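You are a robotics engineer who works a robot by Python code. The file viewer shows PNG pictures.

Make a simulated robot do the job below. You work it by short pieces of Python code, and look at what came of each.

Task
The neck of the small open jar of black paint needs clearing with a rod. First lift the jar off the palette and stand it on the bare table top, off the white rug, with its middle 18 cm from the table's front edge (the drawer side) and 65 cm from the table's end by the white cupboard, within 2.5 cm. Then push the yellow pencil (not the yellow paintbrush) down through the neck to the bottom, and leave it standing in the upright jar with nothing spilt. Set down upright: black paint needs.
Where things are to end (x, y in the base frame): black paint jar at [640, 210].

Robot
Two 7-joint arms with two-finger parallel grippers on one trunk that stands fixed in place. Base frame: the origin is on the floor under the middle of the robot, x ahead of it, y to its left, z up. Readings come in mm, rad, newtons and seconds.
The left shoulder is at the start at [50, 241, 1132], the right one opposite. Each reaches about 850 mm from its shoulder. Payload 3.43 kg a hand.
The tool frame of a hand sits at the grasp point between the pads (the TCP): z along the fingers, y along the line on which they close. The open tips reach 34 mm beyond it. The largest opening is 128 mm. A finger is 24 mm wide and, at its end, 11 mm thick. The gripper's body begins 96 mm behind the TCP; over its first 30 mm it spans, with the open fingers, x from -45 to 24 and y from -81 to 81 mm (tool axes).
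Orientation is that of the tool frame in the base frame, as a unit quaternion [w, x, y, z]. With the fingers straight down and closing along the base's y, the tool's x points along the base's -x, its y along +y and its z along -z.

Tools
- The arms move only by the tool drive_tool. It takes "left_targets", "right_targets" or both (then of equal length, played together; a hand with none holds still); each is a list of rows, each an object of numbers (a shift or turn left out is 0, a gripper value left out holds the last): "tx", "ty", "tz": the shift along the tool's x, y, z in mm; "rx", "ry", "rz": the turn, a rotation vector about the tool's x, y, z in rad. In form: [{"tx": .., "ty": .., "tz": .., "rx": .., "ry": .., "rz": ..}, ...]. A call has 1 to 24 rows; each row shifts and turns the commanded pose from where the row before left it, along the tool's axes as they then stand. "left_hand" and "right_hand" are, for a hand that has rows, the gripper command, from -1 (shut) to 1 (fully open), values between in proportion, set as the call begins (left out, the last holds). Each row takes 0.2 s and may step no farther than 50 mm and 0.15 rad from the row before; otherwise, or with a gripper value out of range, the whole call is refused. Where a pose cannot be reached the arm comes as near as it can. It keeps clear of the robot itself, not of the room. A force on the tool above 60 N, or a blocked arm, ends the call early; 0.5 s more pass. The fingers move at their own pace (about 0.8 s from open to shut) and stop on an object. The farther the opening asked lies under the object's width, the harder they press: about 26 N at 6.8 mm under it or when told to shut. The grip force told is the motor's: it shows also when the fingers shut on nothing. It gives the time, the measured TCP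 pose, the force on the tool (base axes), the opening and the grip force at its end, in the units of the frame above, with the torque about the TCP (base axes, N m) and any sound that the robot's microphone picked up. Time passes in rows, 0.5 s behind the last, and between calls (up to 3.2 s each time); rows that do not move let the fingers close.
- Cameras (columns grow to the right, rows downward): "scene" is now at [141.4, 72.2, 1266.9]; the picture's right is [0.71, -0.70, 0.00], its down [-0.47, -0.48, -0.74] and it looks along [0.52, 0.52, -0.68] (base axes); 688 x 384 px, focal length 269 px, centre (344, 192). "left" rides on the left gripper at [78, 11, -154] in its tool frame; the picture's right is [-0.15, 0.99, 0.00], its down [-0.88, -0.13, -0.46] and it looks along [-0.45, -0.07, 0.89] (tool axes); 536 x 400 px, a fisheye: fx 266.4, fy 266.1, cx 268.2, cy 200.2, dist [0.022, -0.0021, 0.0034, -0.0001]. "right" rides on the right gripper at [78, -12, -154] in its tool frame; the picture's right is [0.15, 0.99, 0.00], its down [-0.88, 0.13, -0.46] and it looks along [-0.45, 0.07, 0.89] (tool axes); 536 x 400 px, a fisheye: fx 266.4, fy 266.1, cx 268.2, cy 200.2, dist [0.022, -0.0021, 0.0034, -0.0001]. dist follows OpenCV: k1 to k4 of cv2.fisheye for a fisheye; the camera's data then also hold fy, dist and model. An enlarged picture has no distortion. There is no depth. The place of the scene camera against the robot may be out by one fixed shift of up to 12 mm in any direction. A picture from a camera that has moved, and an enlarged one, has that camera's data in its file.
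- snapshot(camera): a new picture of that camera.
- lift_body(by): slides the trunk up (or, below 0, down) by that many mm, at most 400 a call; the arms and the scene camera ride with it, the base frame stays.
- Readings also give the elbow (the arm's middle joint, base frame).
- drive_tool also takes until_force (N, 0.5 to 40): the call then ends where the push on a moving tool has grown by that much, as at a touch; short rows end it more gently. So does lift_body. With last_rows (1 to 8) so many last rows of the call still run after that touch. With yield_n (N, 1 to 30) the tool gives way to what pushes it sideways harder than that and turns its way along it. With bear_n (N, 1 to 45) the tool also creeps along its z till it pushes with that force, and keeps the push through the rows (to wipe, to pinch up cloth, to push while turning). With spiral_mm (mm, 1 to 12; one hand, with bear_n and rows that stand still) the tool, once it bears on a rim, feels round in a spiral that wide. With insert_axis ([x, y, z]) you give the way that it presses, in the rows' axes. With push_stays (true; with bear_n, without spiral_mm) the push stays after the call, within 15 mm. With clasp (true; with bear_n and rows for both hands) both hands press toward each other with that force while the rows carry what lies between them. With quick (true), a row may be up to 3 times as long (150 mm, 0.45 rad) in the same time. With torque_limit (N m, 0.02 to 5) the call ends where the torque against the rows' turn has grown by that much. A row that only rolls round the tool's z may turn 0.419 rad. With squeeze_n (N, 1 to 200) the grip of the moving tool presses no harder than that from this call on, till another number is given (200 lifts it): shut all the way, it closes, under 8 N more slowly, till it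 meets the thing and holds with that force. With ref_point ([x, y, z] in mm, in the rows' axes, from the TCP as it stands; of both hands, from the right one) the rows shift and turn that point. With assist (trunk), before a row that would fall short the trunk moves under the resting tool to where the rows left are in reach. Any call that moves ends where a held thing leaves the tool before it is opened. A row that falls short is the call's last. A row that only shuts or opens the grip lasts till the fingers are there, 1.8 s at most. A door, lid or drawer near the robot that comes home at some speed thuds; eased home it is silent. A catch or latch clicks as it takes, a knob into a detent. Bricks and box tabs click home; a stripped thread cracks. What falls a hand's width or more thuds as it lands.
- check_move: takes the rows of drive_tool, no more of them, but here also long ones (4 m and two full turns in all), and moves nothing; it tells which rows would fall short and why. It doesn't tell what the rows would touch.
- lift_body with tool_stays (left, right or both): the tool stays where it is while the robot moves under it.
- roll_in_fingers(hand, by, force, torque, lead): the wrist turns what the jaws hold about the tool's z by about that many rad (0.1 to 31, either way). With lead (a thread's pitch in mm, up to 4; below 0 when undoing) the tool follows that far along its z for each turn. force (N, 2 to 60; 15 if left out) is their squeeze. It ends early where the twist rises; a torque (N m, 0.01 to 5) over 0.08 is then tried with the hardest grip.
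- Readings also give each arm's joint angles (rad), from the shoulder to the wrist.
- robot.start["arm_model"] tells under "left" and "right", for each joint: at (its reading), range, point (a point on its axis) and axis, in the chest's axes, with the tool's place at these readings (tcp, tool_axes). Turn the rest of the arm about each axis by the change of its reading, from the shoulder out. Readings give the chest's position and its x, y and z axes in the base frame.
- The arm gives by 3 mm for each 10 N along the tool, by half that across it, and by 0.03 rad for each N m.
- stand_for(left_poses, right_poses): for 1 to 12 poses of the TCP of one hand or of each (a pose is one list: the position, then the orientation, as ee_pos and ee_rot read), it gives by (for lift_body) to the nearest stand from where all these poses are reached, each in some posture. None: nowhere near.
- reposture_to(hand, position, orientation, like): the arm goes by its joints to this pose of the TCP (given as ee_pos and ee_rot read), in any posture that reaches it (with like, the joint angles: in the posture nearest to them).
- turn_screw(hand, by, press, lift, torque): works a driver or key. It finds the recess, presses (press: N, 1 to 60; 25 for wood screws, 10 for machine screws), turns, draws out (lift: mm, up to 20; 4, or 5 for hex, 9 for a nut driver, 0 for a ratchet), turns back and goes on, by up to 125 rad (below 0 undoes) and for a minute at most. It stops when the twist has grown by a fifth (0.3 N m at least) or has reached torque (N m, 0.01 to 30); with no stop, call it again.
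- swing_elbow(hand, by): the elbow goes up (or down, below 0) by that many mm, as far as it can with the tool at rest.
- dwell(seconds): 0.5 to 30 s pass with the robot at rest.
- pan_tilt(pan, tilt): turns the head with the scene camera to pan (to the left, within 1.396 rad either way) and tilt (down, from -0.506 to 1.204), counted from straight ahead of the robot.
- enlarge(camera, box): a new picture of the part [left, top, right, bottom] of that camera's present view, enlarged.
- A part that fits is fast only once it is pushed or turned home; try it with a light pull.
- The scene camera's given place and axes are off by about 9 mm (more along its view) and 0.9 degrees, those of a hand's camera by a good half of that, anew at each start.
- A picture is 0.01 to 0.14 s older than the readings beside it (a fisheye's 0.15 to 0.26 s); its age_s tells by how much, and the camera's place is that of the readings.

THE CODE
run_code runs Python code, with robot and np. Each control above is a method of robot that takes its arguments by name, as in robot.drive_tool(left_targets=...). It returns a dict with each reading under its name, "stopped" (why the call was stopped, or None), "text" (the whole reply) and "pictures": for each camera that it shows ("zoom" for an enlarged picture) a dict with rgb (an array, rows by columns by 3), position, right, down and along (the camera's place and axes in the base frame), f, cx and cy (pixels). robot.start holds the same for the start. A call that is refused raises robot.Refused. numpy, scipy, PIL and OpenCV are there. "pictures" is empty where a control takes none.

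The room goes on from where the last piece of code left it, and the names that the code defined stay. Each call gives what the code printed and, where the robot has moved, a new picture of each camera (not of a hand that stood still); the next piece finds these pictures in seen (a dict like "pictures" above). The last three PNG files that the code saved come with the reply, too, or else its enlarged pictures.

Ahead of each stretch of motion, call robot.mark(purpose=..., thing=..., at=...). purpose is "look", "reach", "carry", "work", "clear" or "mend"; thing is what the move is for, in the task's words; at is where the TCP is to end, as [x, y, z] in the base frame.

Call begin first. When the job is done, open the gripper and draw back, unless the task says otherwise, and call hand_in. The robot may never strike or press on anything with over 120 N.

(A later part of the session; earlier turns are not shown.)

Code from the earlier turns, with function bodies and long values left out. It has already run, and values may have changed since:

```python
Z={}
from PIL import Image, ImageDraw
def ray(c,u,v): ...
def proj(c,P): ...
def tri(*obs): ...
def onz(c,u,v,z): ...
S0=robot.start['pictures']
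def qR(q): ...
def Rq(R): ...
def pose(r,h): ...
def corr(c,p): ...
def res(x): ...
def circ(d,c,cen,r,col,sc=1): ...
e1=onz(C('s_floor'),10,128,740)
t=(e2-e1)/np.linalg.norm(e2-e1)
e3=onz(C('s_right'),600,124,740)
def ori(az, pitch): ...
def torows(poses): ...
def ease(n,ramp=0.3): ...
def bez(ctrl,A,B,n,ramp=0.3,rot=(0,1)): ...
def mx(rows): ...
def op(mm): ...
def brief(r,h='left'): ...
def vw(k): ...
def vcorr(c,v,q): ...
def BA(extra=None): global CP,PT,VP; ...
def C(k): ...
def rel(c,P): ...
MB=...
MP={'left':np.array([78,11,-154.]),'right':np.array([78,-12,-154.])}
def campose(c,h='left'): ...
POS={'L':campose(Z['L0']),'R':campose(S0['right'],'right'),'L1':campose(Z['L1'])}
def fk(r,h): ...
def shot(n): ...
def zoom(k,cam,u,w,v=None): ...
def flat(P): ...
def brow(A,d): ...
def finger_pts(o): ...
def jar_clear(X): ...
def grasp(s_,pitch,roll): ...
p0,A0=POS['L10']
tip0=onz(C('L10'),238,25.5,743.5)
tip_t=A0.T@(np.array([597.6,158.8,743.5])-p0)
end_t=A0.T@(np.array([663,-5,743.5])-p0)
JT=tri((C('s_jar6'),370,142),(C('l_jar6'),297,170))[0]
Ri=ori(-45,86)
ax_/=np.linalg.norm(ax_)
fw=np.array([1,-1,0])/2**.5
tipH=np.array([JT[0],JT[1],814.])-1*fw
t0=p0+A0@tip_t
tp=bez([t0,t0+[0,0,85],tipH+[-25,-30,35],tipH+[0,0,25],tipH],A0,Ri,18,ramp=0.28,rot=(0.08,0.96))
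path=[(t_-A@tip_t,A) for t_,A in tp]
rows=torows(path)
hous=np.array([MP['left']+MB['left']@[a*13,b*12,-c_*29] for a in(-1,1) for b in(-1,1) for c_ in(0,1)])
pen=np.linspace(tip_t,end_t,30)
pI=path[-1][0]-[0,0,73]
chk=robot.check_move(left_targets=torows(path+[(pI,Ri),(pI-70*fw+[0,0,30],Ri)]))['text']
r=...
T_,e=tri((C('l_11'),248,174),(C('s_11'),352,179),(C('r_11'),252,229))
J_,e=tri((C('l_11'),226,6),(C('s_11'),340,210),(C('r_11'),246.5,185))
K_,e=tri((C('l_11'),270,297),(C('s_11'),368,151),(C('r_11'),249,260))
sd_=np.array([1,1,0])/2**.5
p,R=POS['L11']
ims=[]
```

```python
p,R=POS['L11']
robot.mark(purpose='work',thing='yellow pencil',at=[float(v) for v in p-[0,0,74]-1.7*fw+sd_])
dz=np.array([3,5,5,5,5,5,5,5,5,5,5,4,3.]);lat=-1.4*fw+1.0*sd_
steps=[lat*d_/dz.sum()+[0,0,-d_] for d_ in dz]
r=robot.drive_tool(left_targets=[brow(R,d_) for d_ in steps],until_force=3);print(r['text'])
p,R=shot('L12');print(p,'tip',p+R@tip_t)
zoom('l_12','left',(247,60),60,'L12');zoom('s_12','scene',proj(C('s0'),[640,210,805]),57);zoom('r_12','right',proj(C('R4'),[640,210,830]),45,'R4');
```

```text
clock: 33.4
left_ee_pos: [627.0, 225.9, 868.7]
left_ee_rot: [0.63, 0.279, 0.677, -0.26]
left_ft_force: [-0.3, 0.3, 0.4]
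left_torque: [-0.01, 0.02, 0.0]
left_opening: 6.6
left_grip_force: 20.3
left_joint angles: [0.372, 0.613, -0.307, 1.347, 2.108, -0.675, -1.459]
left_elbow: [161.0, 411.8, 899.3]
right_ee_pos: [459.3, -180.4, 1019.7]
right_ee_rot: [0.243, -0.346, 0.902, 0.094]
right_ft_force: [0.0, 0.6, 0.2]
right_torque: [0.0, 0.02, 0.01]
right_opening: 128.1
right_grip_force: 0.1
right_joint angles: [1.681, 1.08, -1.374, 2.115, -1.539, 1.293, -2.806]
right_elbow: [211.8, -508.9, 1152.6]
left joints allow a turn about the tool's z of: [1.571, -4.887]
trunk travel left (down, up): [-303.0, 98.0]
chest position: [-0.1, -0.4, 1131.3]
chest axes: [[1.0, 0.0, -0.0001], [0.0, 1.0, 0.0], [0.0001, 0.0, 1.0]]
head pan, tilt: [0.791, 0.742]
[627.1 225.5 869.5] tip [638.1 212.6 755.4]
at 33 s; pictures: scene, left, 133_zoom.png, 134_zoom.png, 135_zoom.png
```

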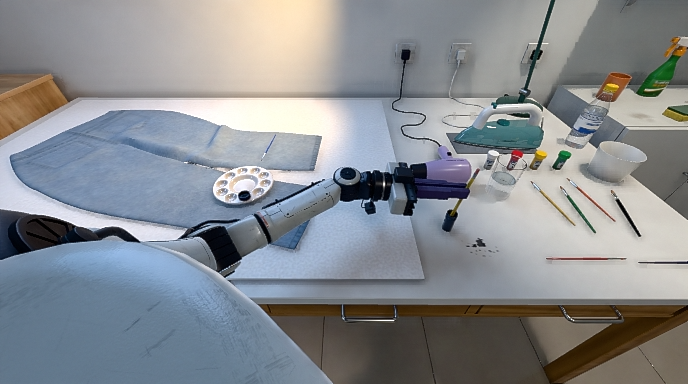

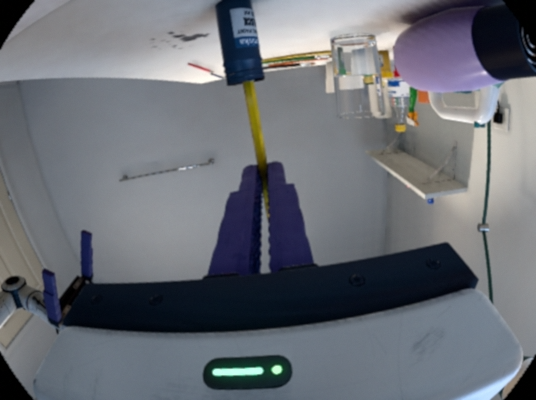

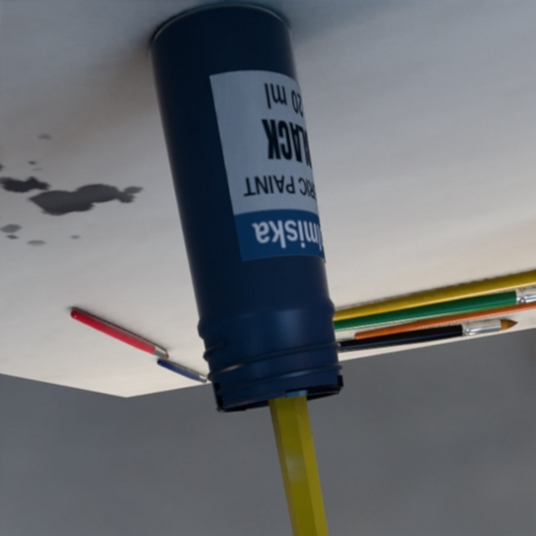

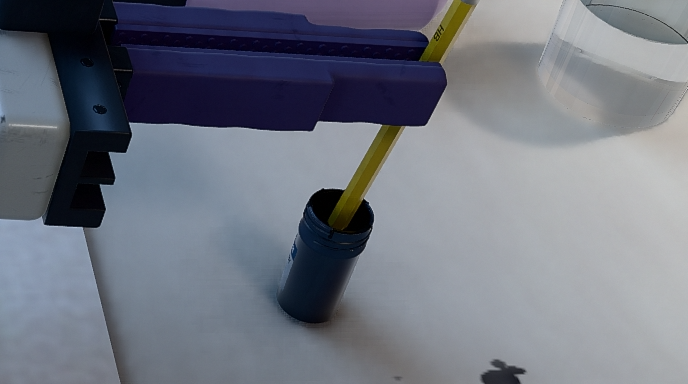

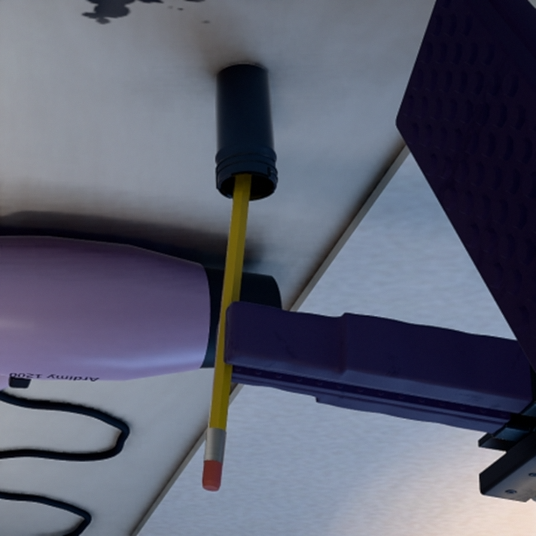

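```python
p,R=POS['L12'];lat=0.8*fw-1.3*sd_
steps=[lat*.3+[0,0,-2.5],lat*.35+[0,0,-3],lat*.35+[0,0,-2.5],[0,0,-1.5],[0,0,-1]]+[[0,0,-0.6]]*14
r=robot.drive_tool(left_targets=[brow(R,d_) for d_ in steps],until_force=2.5);print(r['text'])
p,R=shot('L13');print(p,'tip',p+R@tip_t,'housing',(p+hous@R.T)[:,2].min())
zoom('l_13','left',(247,75),70,'L13');zoom('s_13','scene',proj(C('s0'),[640,210,805]),57);zoom('r_13','right',proj(C('R4'),[640,210,830]),45,'R4');
```

```text
clock: 37.1
left_ee_pos: [626.7, 224.7, 855.2]
left_ee_rot: [0.629, 0.281, 0.677, -0.26]
left_ft_force: [-0.7, 1.0, 1.3]
left_torque: [-0.01, -0.01, 0.01]
left_opening: 6.6
left_grip_force: 21.0
left_joint angles: [0.363, 0.583, -0.293, 1.312, 2.11, -0.695, -1.506]
left_elbow: [160.7, 406.4, 891.3]
right_ee_pos: [459.2, -180.5, 1019.7]
right_ee_rot: [0.243, -0.346, 0.902, 0.094]
right_ft_force: [0.7, 0.2, -0.2]
right_torque: [0.0, -0.02, 0.02]
right_opening: 128.1
right_grip_force: 0.0
right_joint angles: [1.681, 1.08, -1.374, 2.115, -1.539, 1.293, -2.806]
right_elbow: [211.8, -508.9, 1152.6]
left joints allow a turn about the tool's z of: [1.571, -4.887]
trunk travel left (down, up): [-302.0, 99.0]
chest position: [-0.2, -0.4, 1131.3]
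chest axes: [[1.0, 0.0, 0.0001], [0.0, 1.0, 0.0], [-0.0001, 0.0, 1.0]]
head pan, tilt: [0.791, 0.742]
stopped in row 16 (left hand): the force on the tool changed by as much as was asked; the commanded pose now lies on the row's line, as far along as the tool got
[625.5 223.6 855.6] tip [636.5 210.9 741.4] housing 765.2183082242834
at 37 s; pictures: scene, left, 139_zoom.png, 140_zoom.png, 141_zoom.png
```

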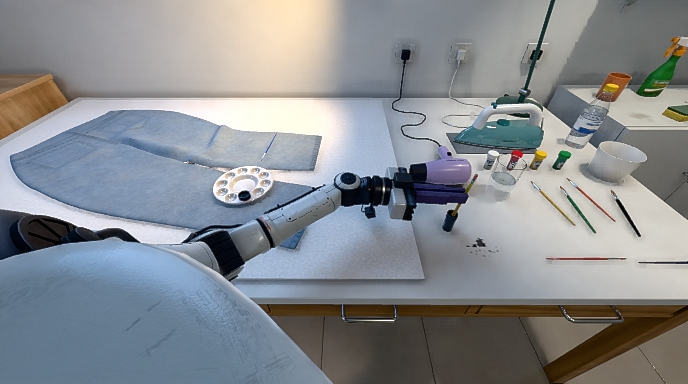

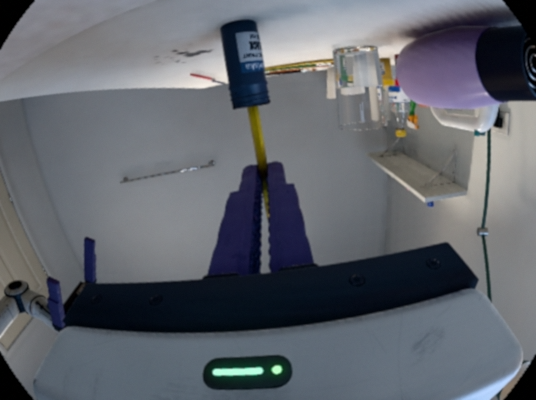

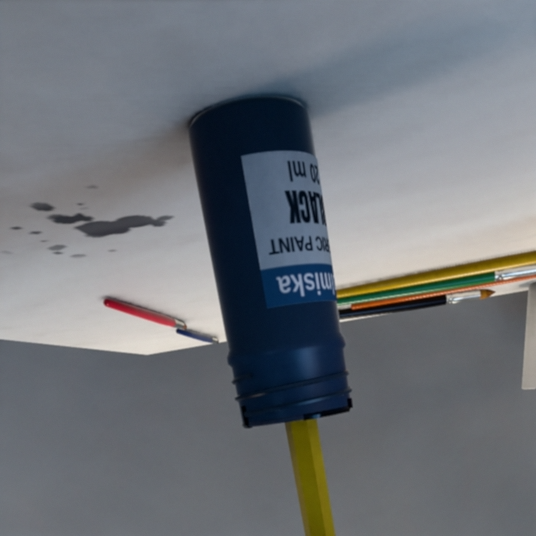

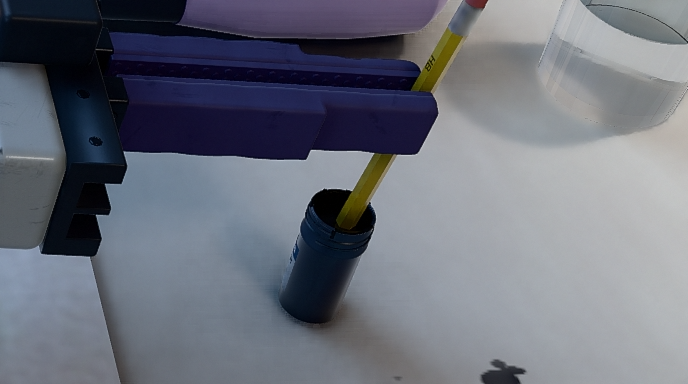

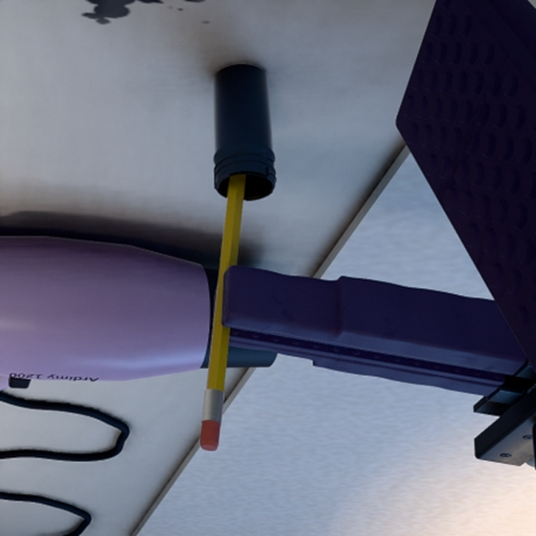

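```python
p,R=POS['L13'];pOut=p-85*fw+[0,0,65]
robot.mark(purpose='clear',thing='yellow pencil',at=[float(v) for v in pOut])
r=robot.drive_tool(left_targets=[{},{},{},{}],left_hand=op(32));print(r['text'])
p,R=shot('L14')
zoom('l_14','left',(255,120),115,'L14');zoom('s_14','scene',proj(C('s0'),[640,210,825]),62);zoom('r_14','right',proj(C('R4'),[640,210,830]),45,'R4');
```

```text
clock: 38.4
left_ee_pos: [626.7, 224.6, 855.2]
left_ee_rot: [0.629, 0.28, 0.677, -0.26]
left_ft_force: [0.7, -0.3, 0.3]
left_mean force: [0.17, 0.02, 0.21]
left_torque: [0.0, -0.01, 0.01]
left_opening: 31.3
left_grip_force: 0.0
left_joint angles: [0.363, 0.583, -0.293, 1.312, 2.11, -0.695, -1.506]
left_elbow: [160.7, 406.4, 891.3]
right_ee_pos: [459.3, -180.4, 1019.8]
right_ee_rot: [0.243, -0.346, 0.902, 0.094]
right_ft_force: [-0.2, 1.0, -0.8]
right_mean force: [0.19, -0.11, 0.14]
right_torque: [-0.03, -0.02, -0.01]
right_opening: 128.1
right_grip_force: 0.1
right_joint angles: [1.681, 1.08, -1.374, 2.115, -1.539, 1.293, -2.806]
right_elbow: [211.8, -508.9, 1152.6]
left joints allow a turn about the tool's z of: [1.571, -4.887]
trunk travel left (down, up): [-302.0, 99.0]
chest position: [-0.1, -0.4, 1131.3]
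chest axes: [[1.0, 0.0, 0.0], [0.0, 1.0, 0.0], [0.0, 0.0, 1.0]]
head pan, tilt: [0.791, 0.742]
at 38 s; pictures: scene, left, 145_zoom.png, 146_zoom.png, 147_zoom.png
```

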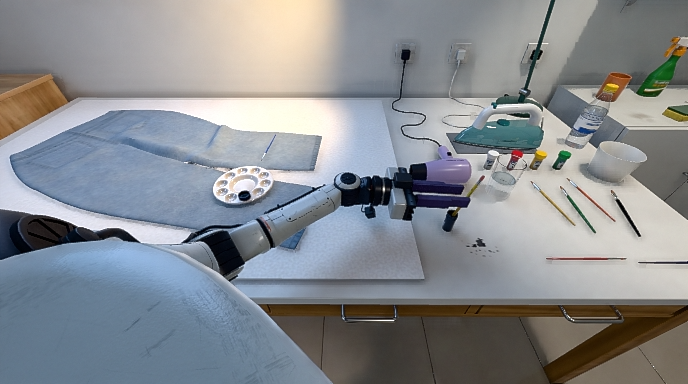

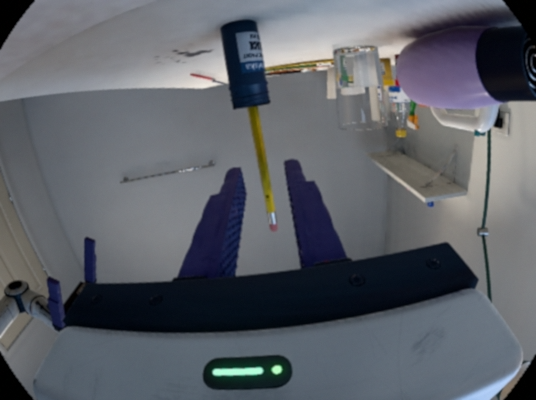

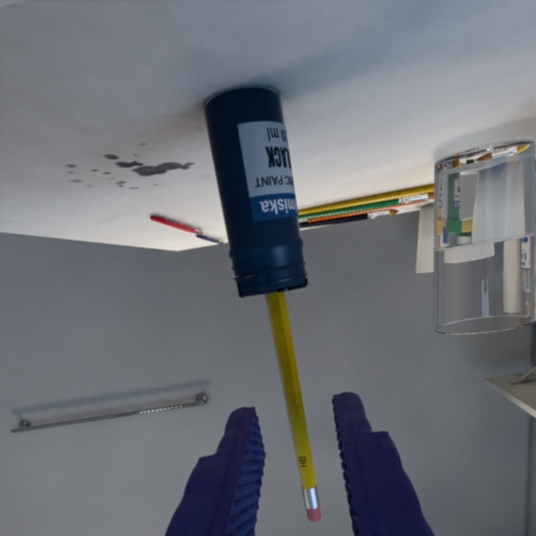

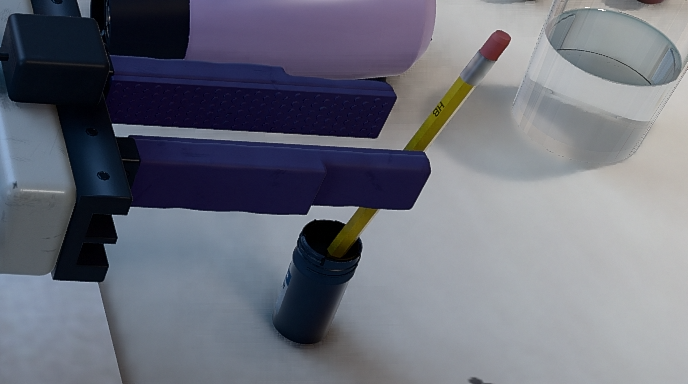

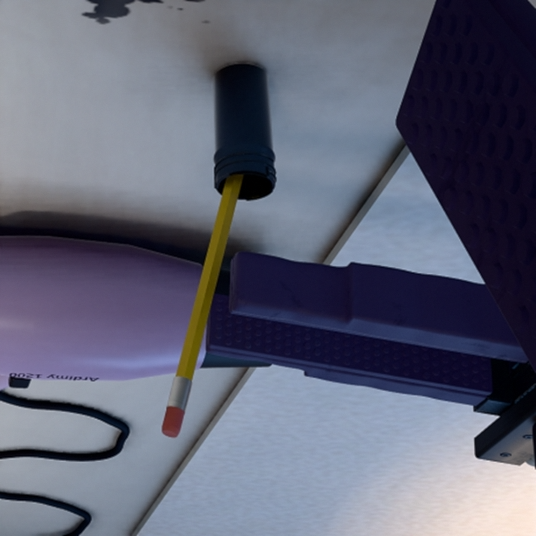

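```python
p,R=POS['L14'];pOut=p-95*fw+[0,0,85]
path=bez([p,p-55*fw+[0,0,20],pOut],R,ori(-45,76),8,ramp=0.35);rows=torows(path);print(mx(rows))
chk=robot.check_move(left_targets=rows)['text'];print(chk)
if chk.startswith('every'):
    r=robot.drive_tool(left_targets=rows,left_hand=1);print(r['text'])
    p,R=shot('L15')
    zoom('s_pal15','scene',(245,185),54);zoom('s_15','scene',proj(C('s0'),[640,190,815]),85);zoom('r_15','right',proj(C('R4'),[640,195,815]),55,'R4');
```

```text
(np.float64(24.9), np.float64(0.033))
every row is in reach
clock: 40.5
left_ee_pos: [558.6, 290.0, 939.8]
left_ee_rot: [0.568, 0.3, 0.729, -0.235]
left_ft_force: [0.3, 1.1, 0.3]
left_torque: [0.01, -0.01, 0.01]
left_opening: 128.0
left_grip_force: 0.1
left_joint angles: [0.22, 1.063, -0.244, 1.719, 2.098, -0.618, -1.063]
left_elbow: [100.7, 507.6, 983.3]
right_ee_pos: [459.4, -180.4, 1019.8]
right_ee_rot: [0.243, -0.346, 0.902, 0.094]
right_ft_force: [0.1, -0.1, 0.1]
right_torque: [0.02, 0.01, -0.03]
right_opening: 128.1
right_grip_force: 0.1
right_joint angles: [1.681, 1.08, -1.374, 2.115, -1.539, 1.295, -2.806]
right_elbow: [211.8, -508.9, 1152.6]
left joints allow a turn about the tool's z of: [2.094, -4.538]
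trunk travel left (down, up): [-302.0, 99.0]
chest position: [-0.1, 0.5, 1131.5]
chest axes: [[1.0, 0.0, -0.0001], [0.0, 1.0, 0.0], [0.0001, 0.0, 1.0]]
head pan, tilt: [0.791, 0.742]
at 40 s; pictures: scene, left, 152_zoom.png, 153_zoom.png, 154_zoom.png
```

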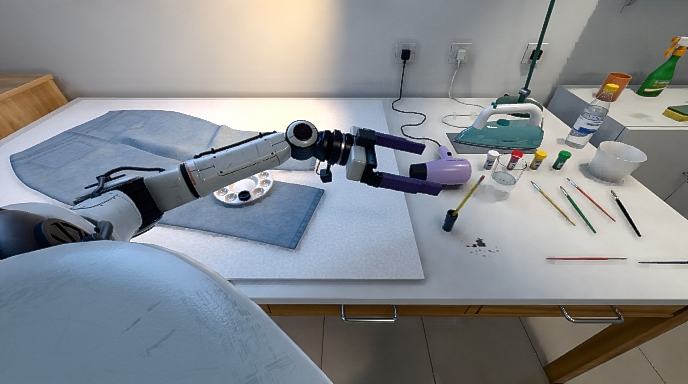

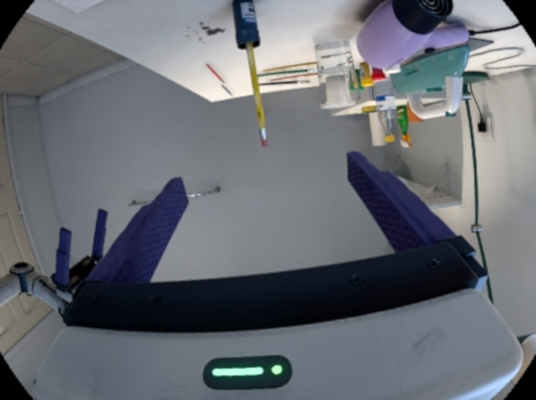

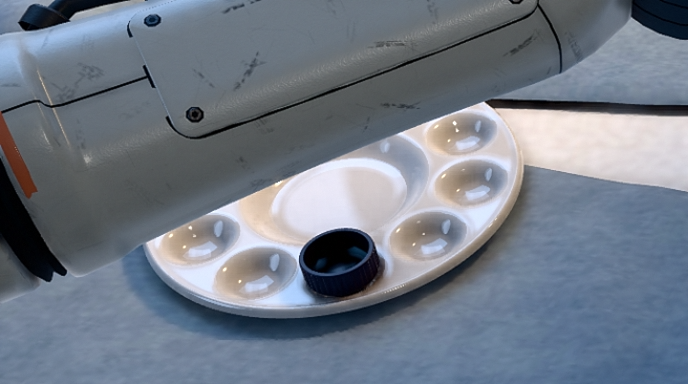

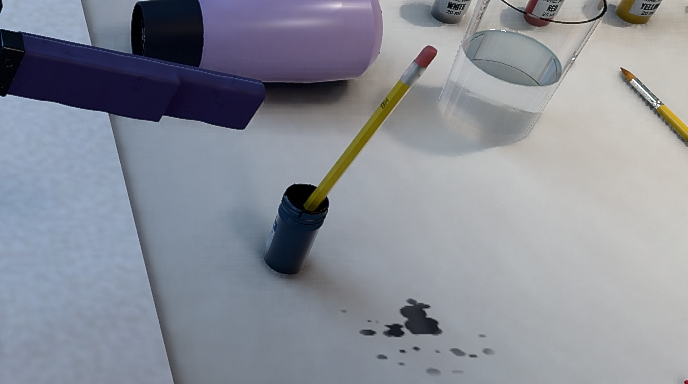

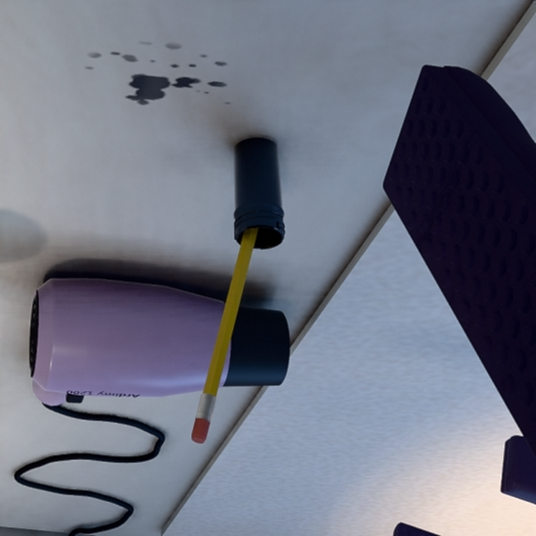

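```python
J_,e=tri((C('s_15'),306,199),(C('r_15'),260,236),(C('L15'),248,43));print('rim',J_,e,'from front',(J_-e1)@np.array([-t[1],t[0],0]),'from end',(e3-J_)@t)
E_,e=tri((C('s_15'),431,48),(C('r_15'),199,441),(C('L15'),264.5,146));print('eraser',E_,e)
E0,e=tri((C('s_14'),502,35),(C('r_14'),170,434));print('eraser 2 s before',E0,'now',tri((C('s_15'),431,48),(C('r_15'),199,441))[0])
def plane(c,a,b):
    n_=np.cross(ray(c,*a)[1],ray(c,*b)[1]);return n_/np.linalg.norm(n_)
d_=np.cross(plane(C('s_15'),(431,48),(312,205)),plane(C('r_15'),(199,441),(250,232)));d_/=np.linalg.norm(d_);d_*=np.sign(d_[2])
print('lean',np.degrees(np.arccos(d_[2])),'point',E_-175*d_)
Image.fromarray(np.vstack([S0['scene']['rgb'],seen['scene']['rgb']])).resize((1032,1152),Image.BICUBIC).save('cmp.png')
```

```text
rim [641.2 208.3 794.3] [0.8, 0.8, 1.1] from front 185.6407684308319 from end 640.178958592302
eraser [665.1 183.5 910.3] [0.9, 0.5, 0.8]
eraser 2 s before [666.6 184.4 909.2] now [666.5 184.6 909.7]
lean 13.759989613063224 point [635.8 213.1 740.3]
at 40 s; pictures: cmp.png
```

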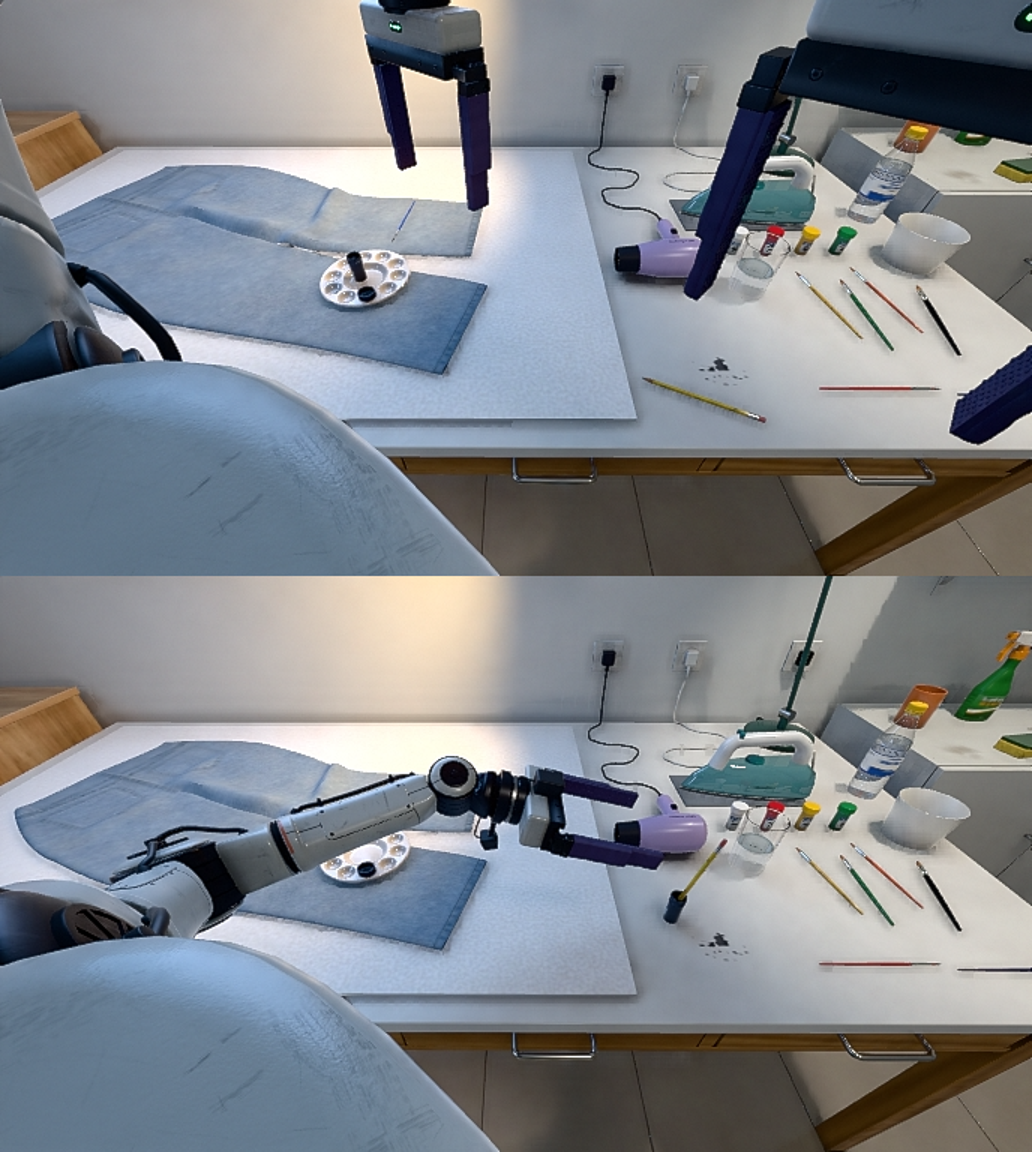

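Request:
hand_in()

```text
Handed in.
```

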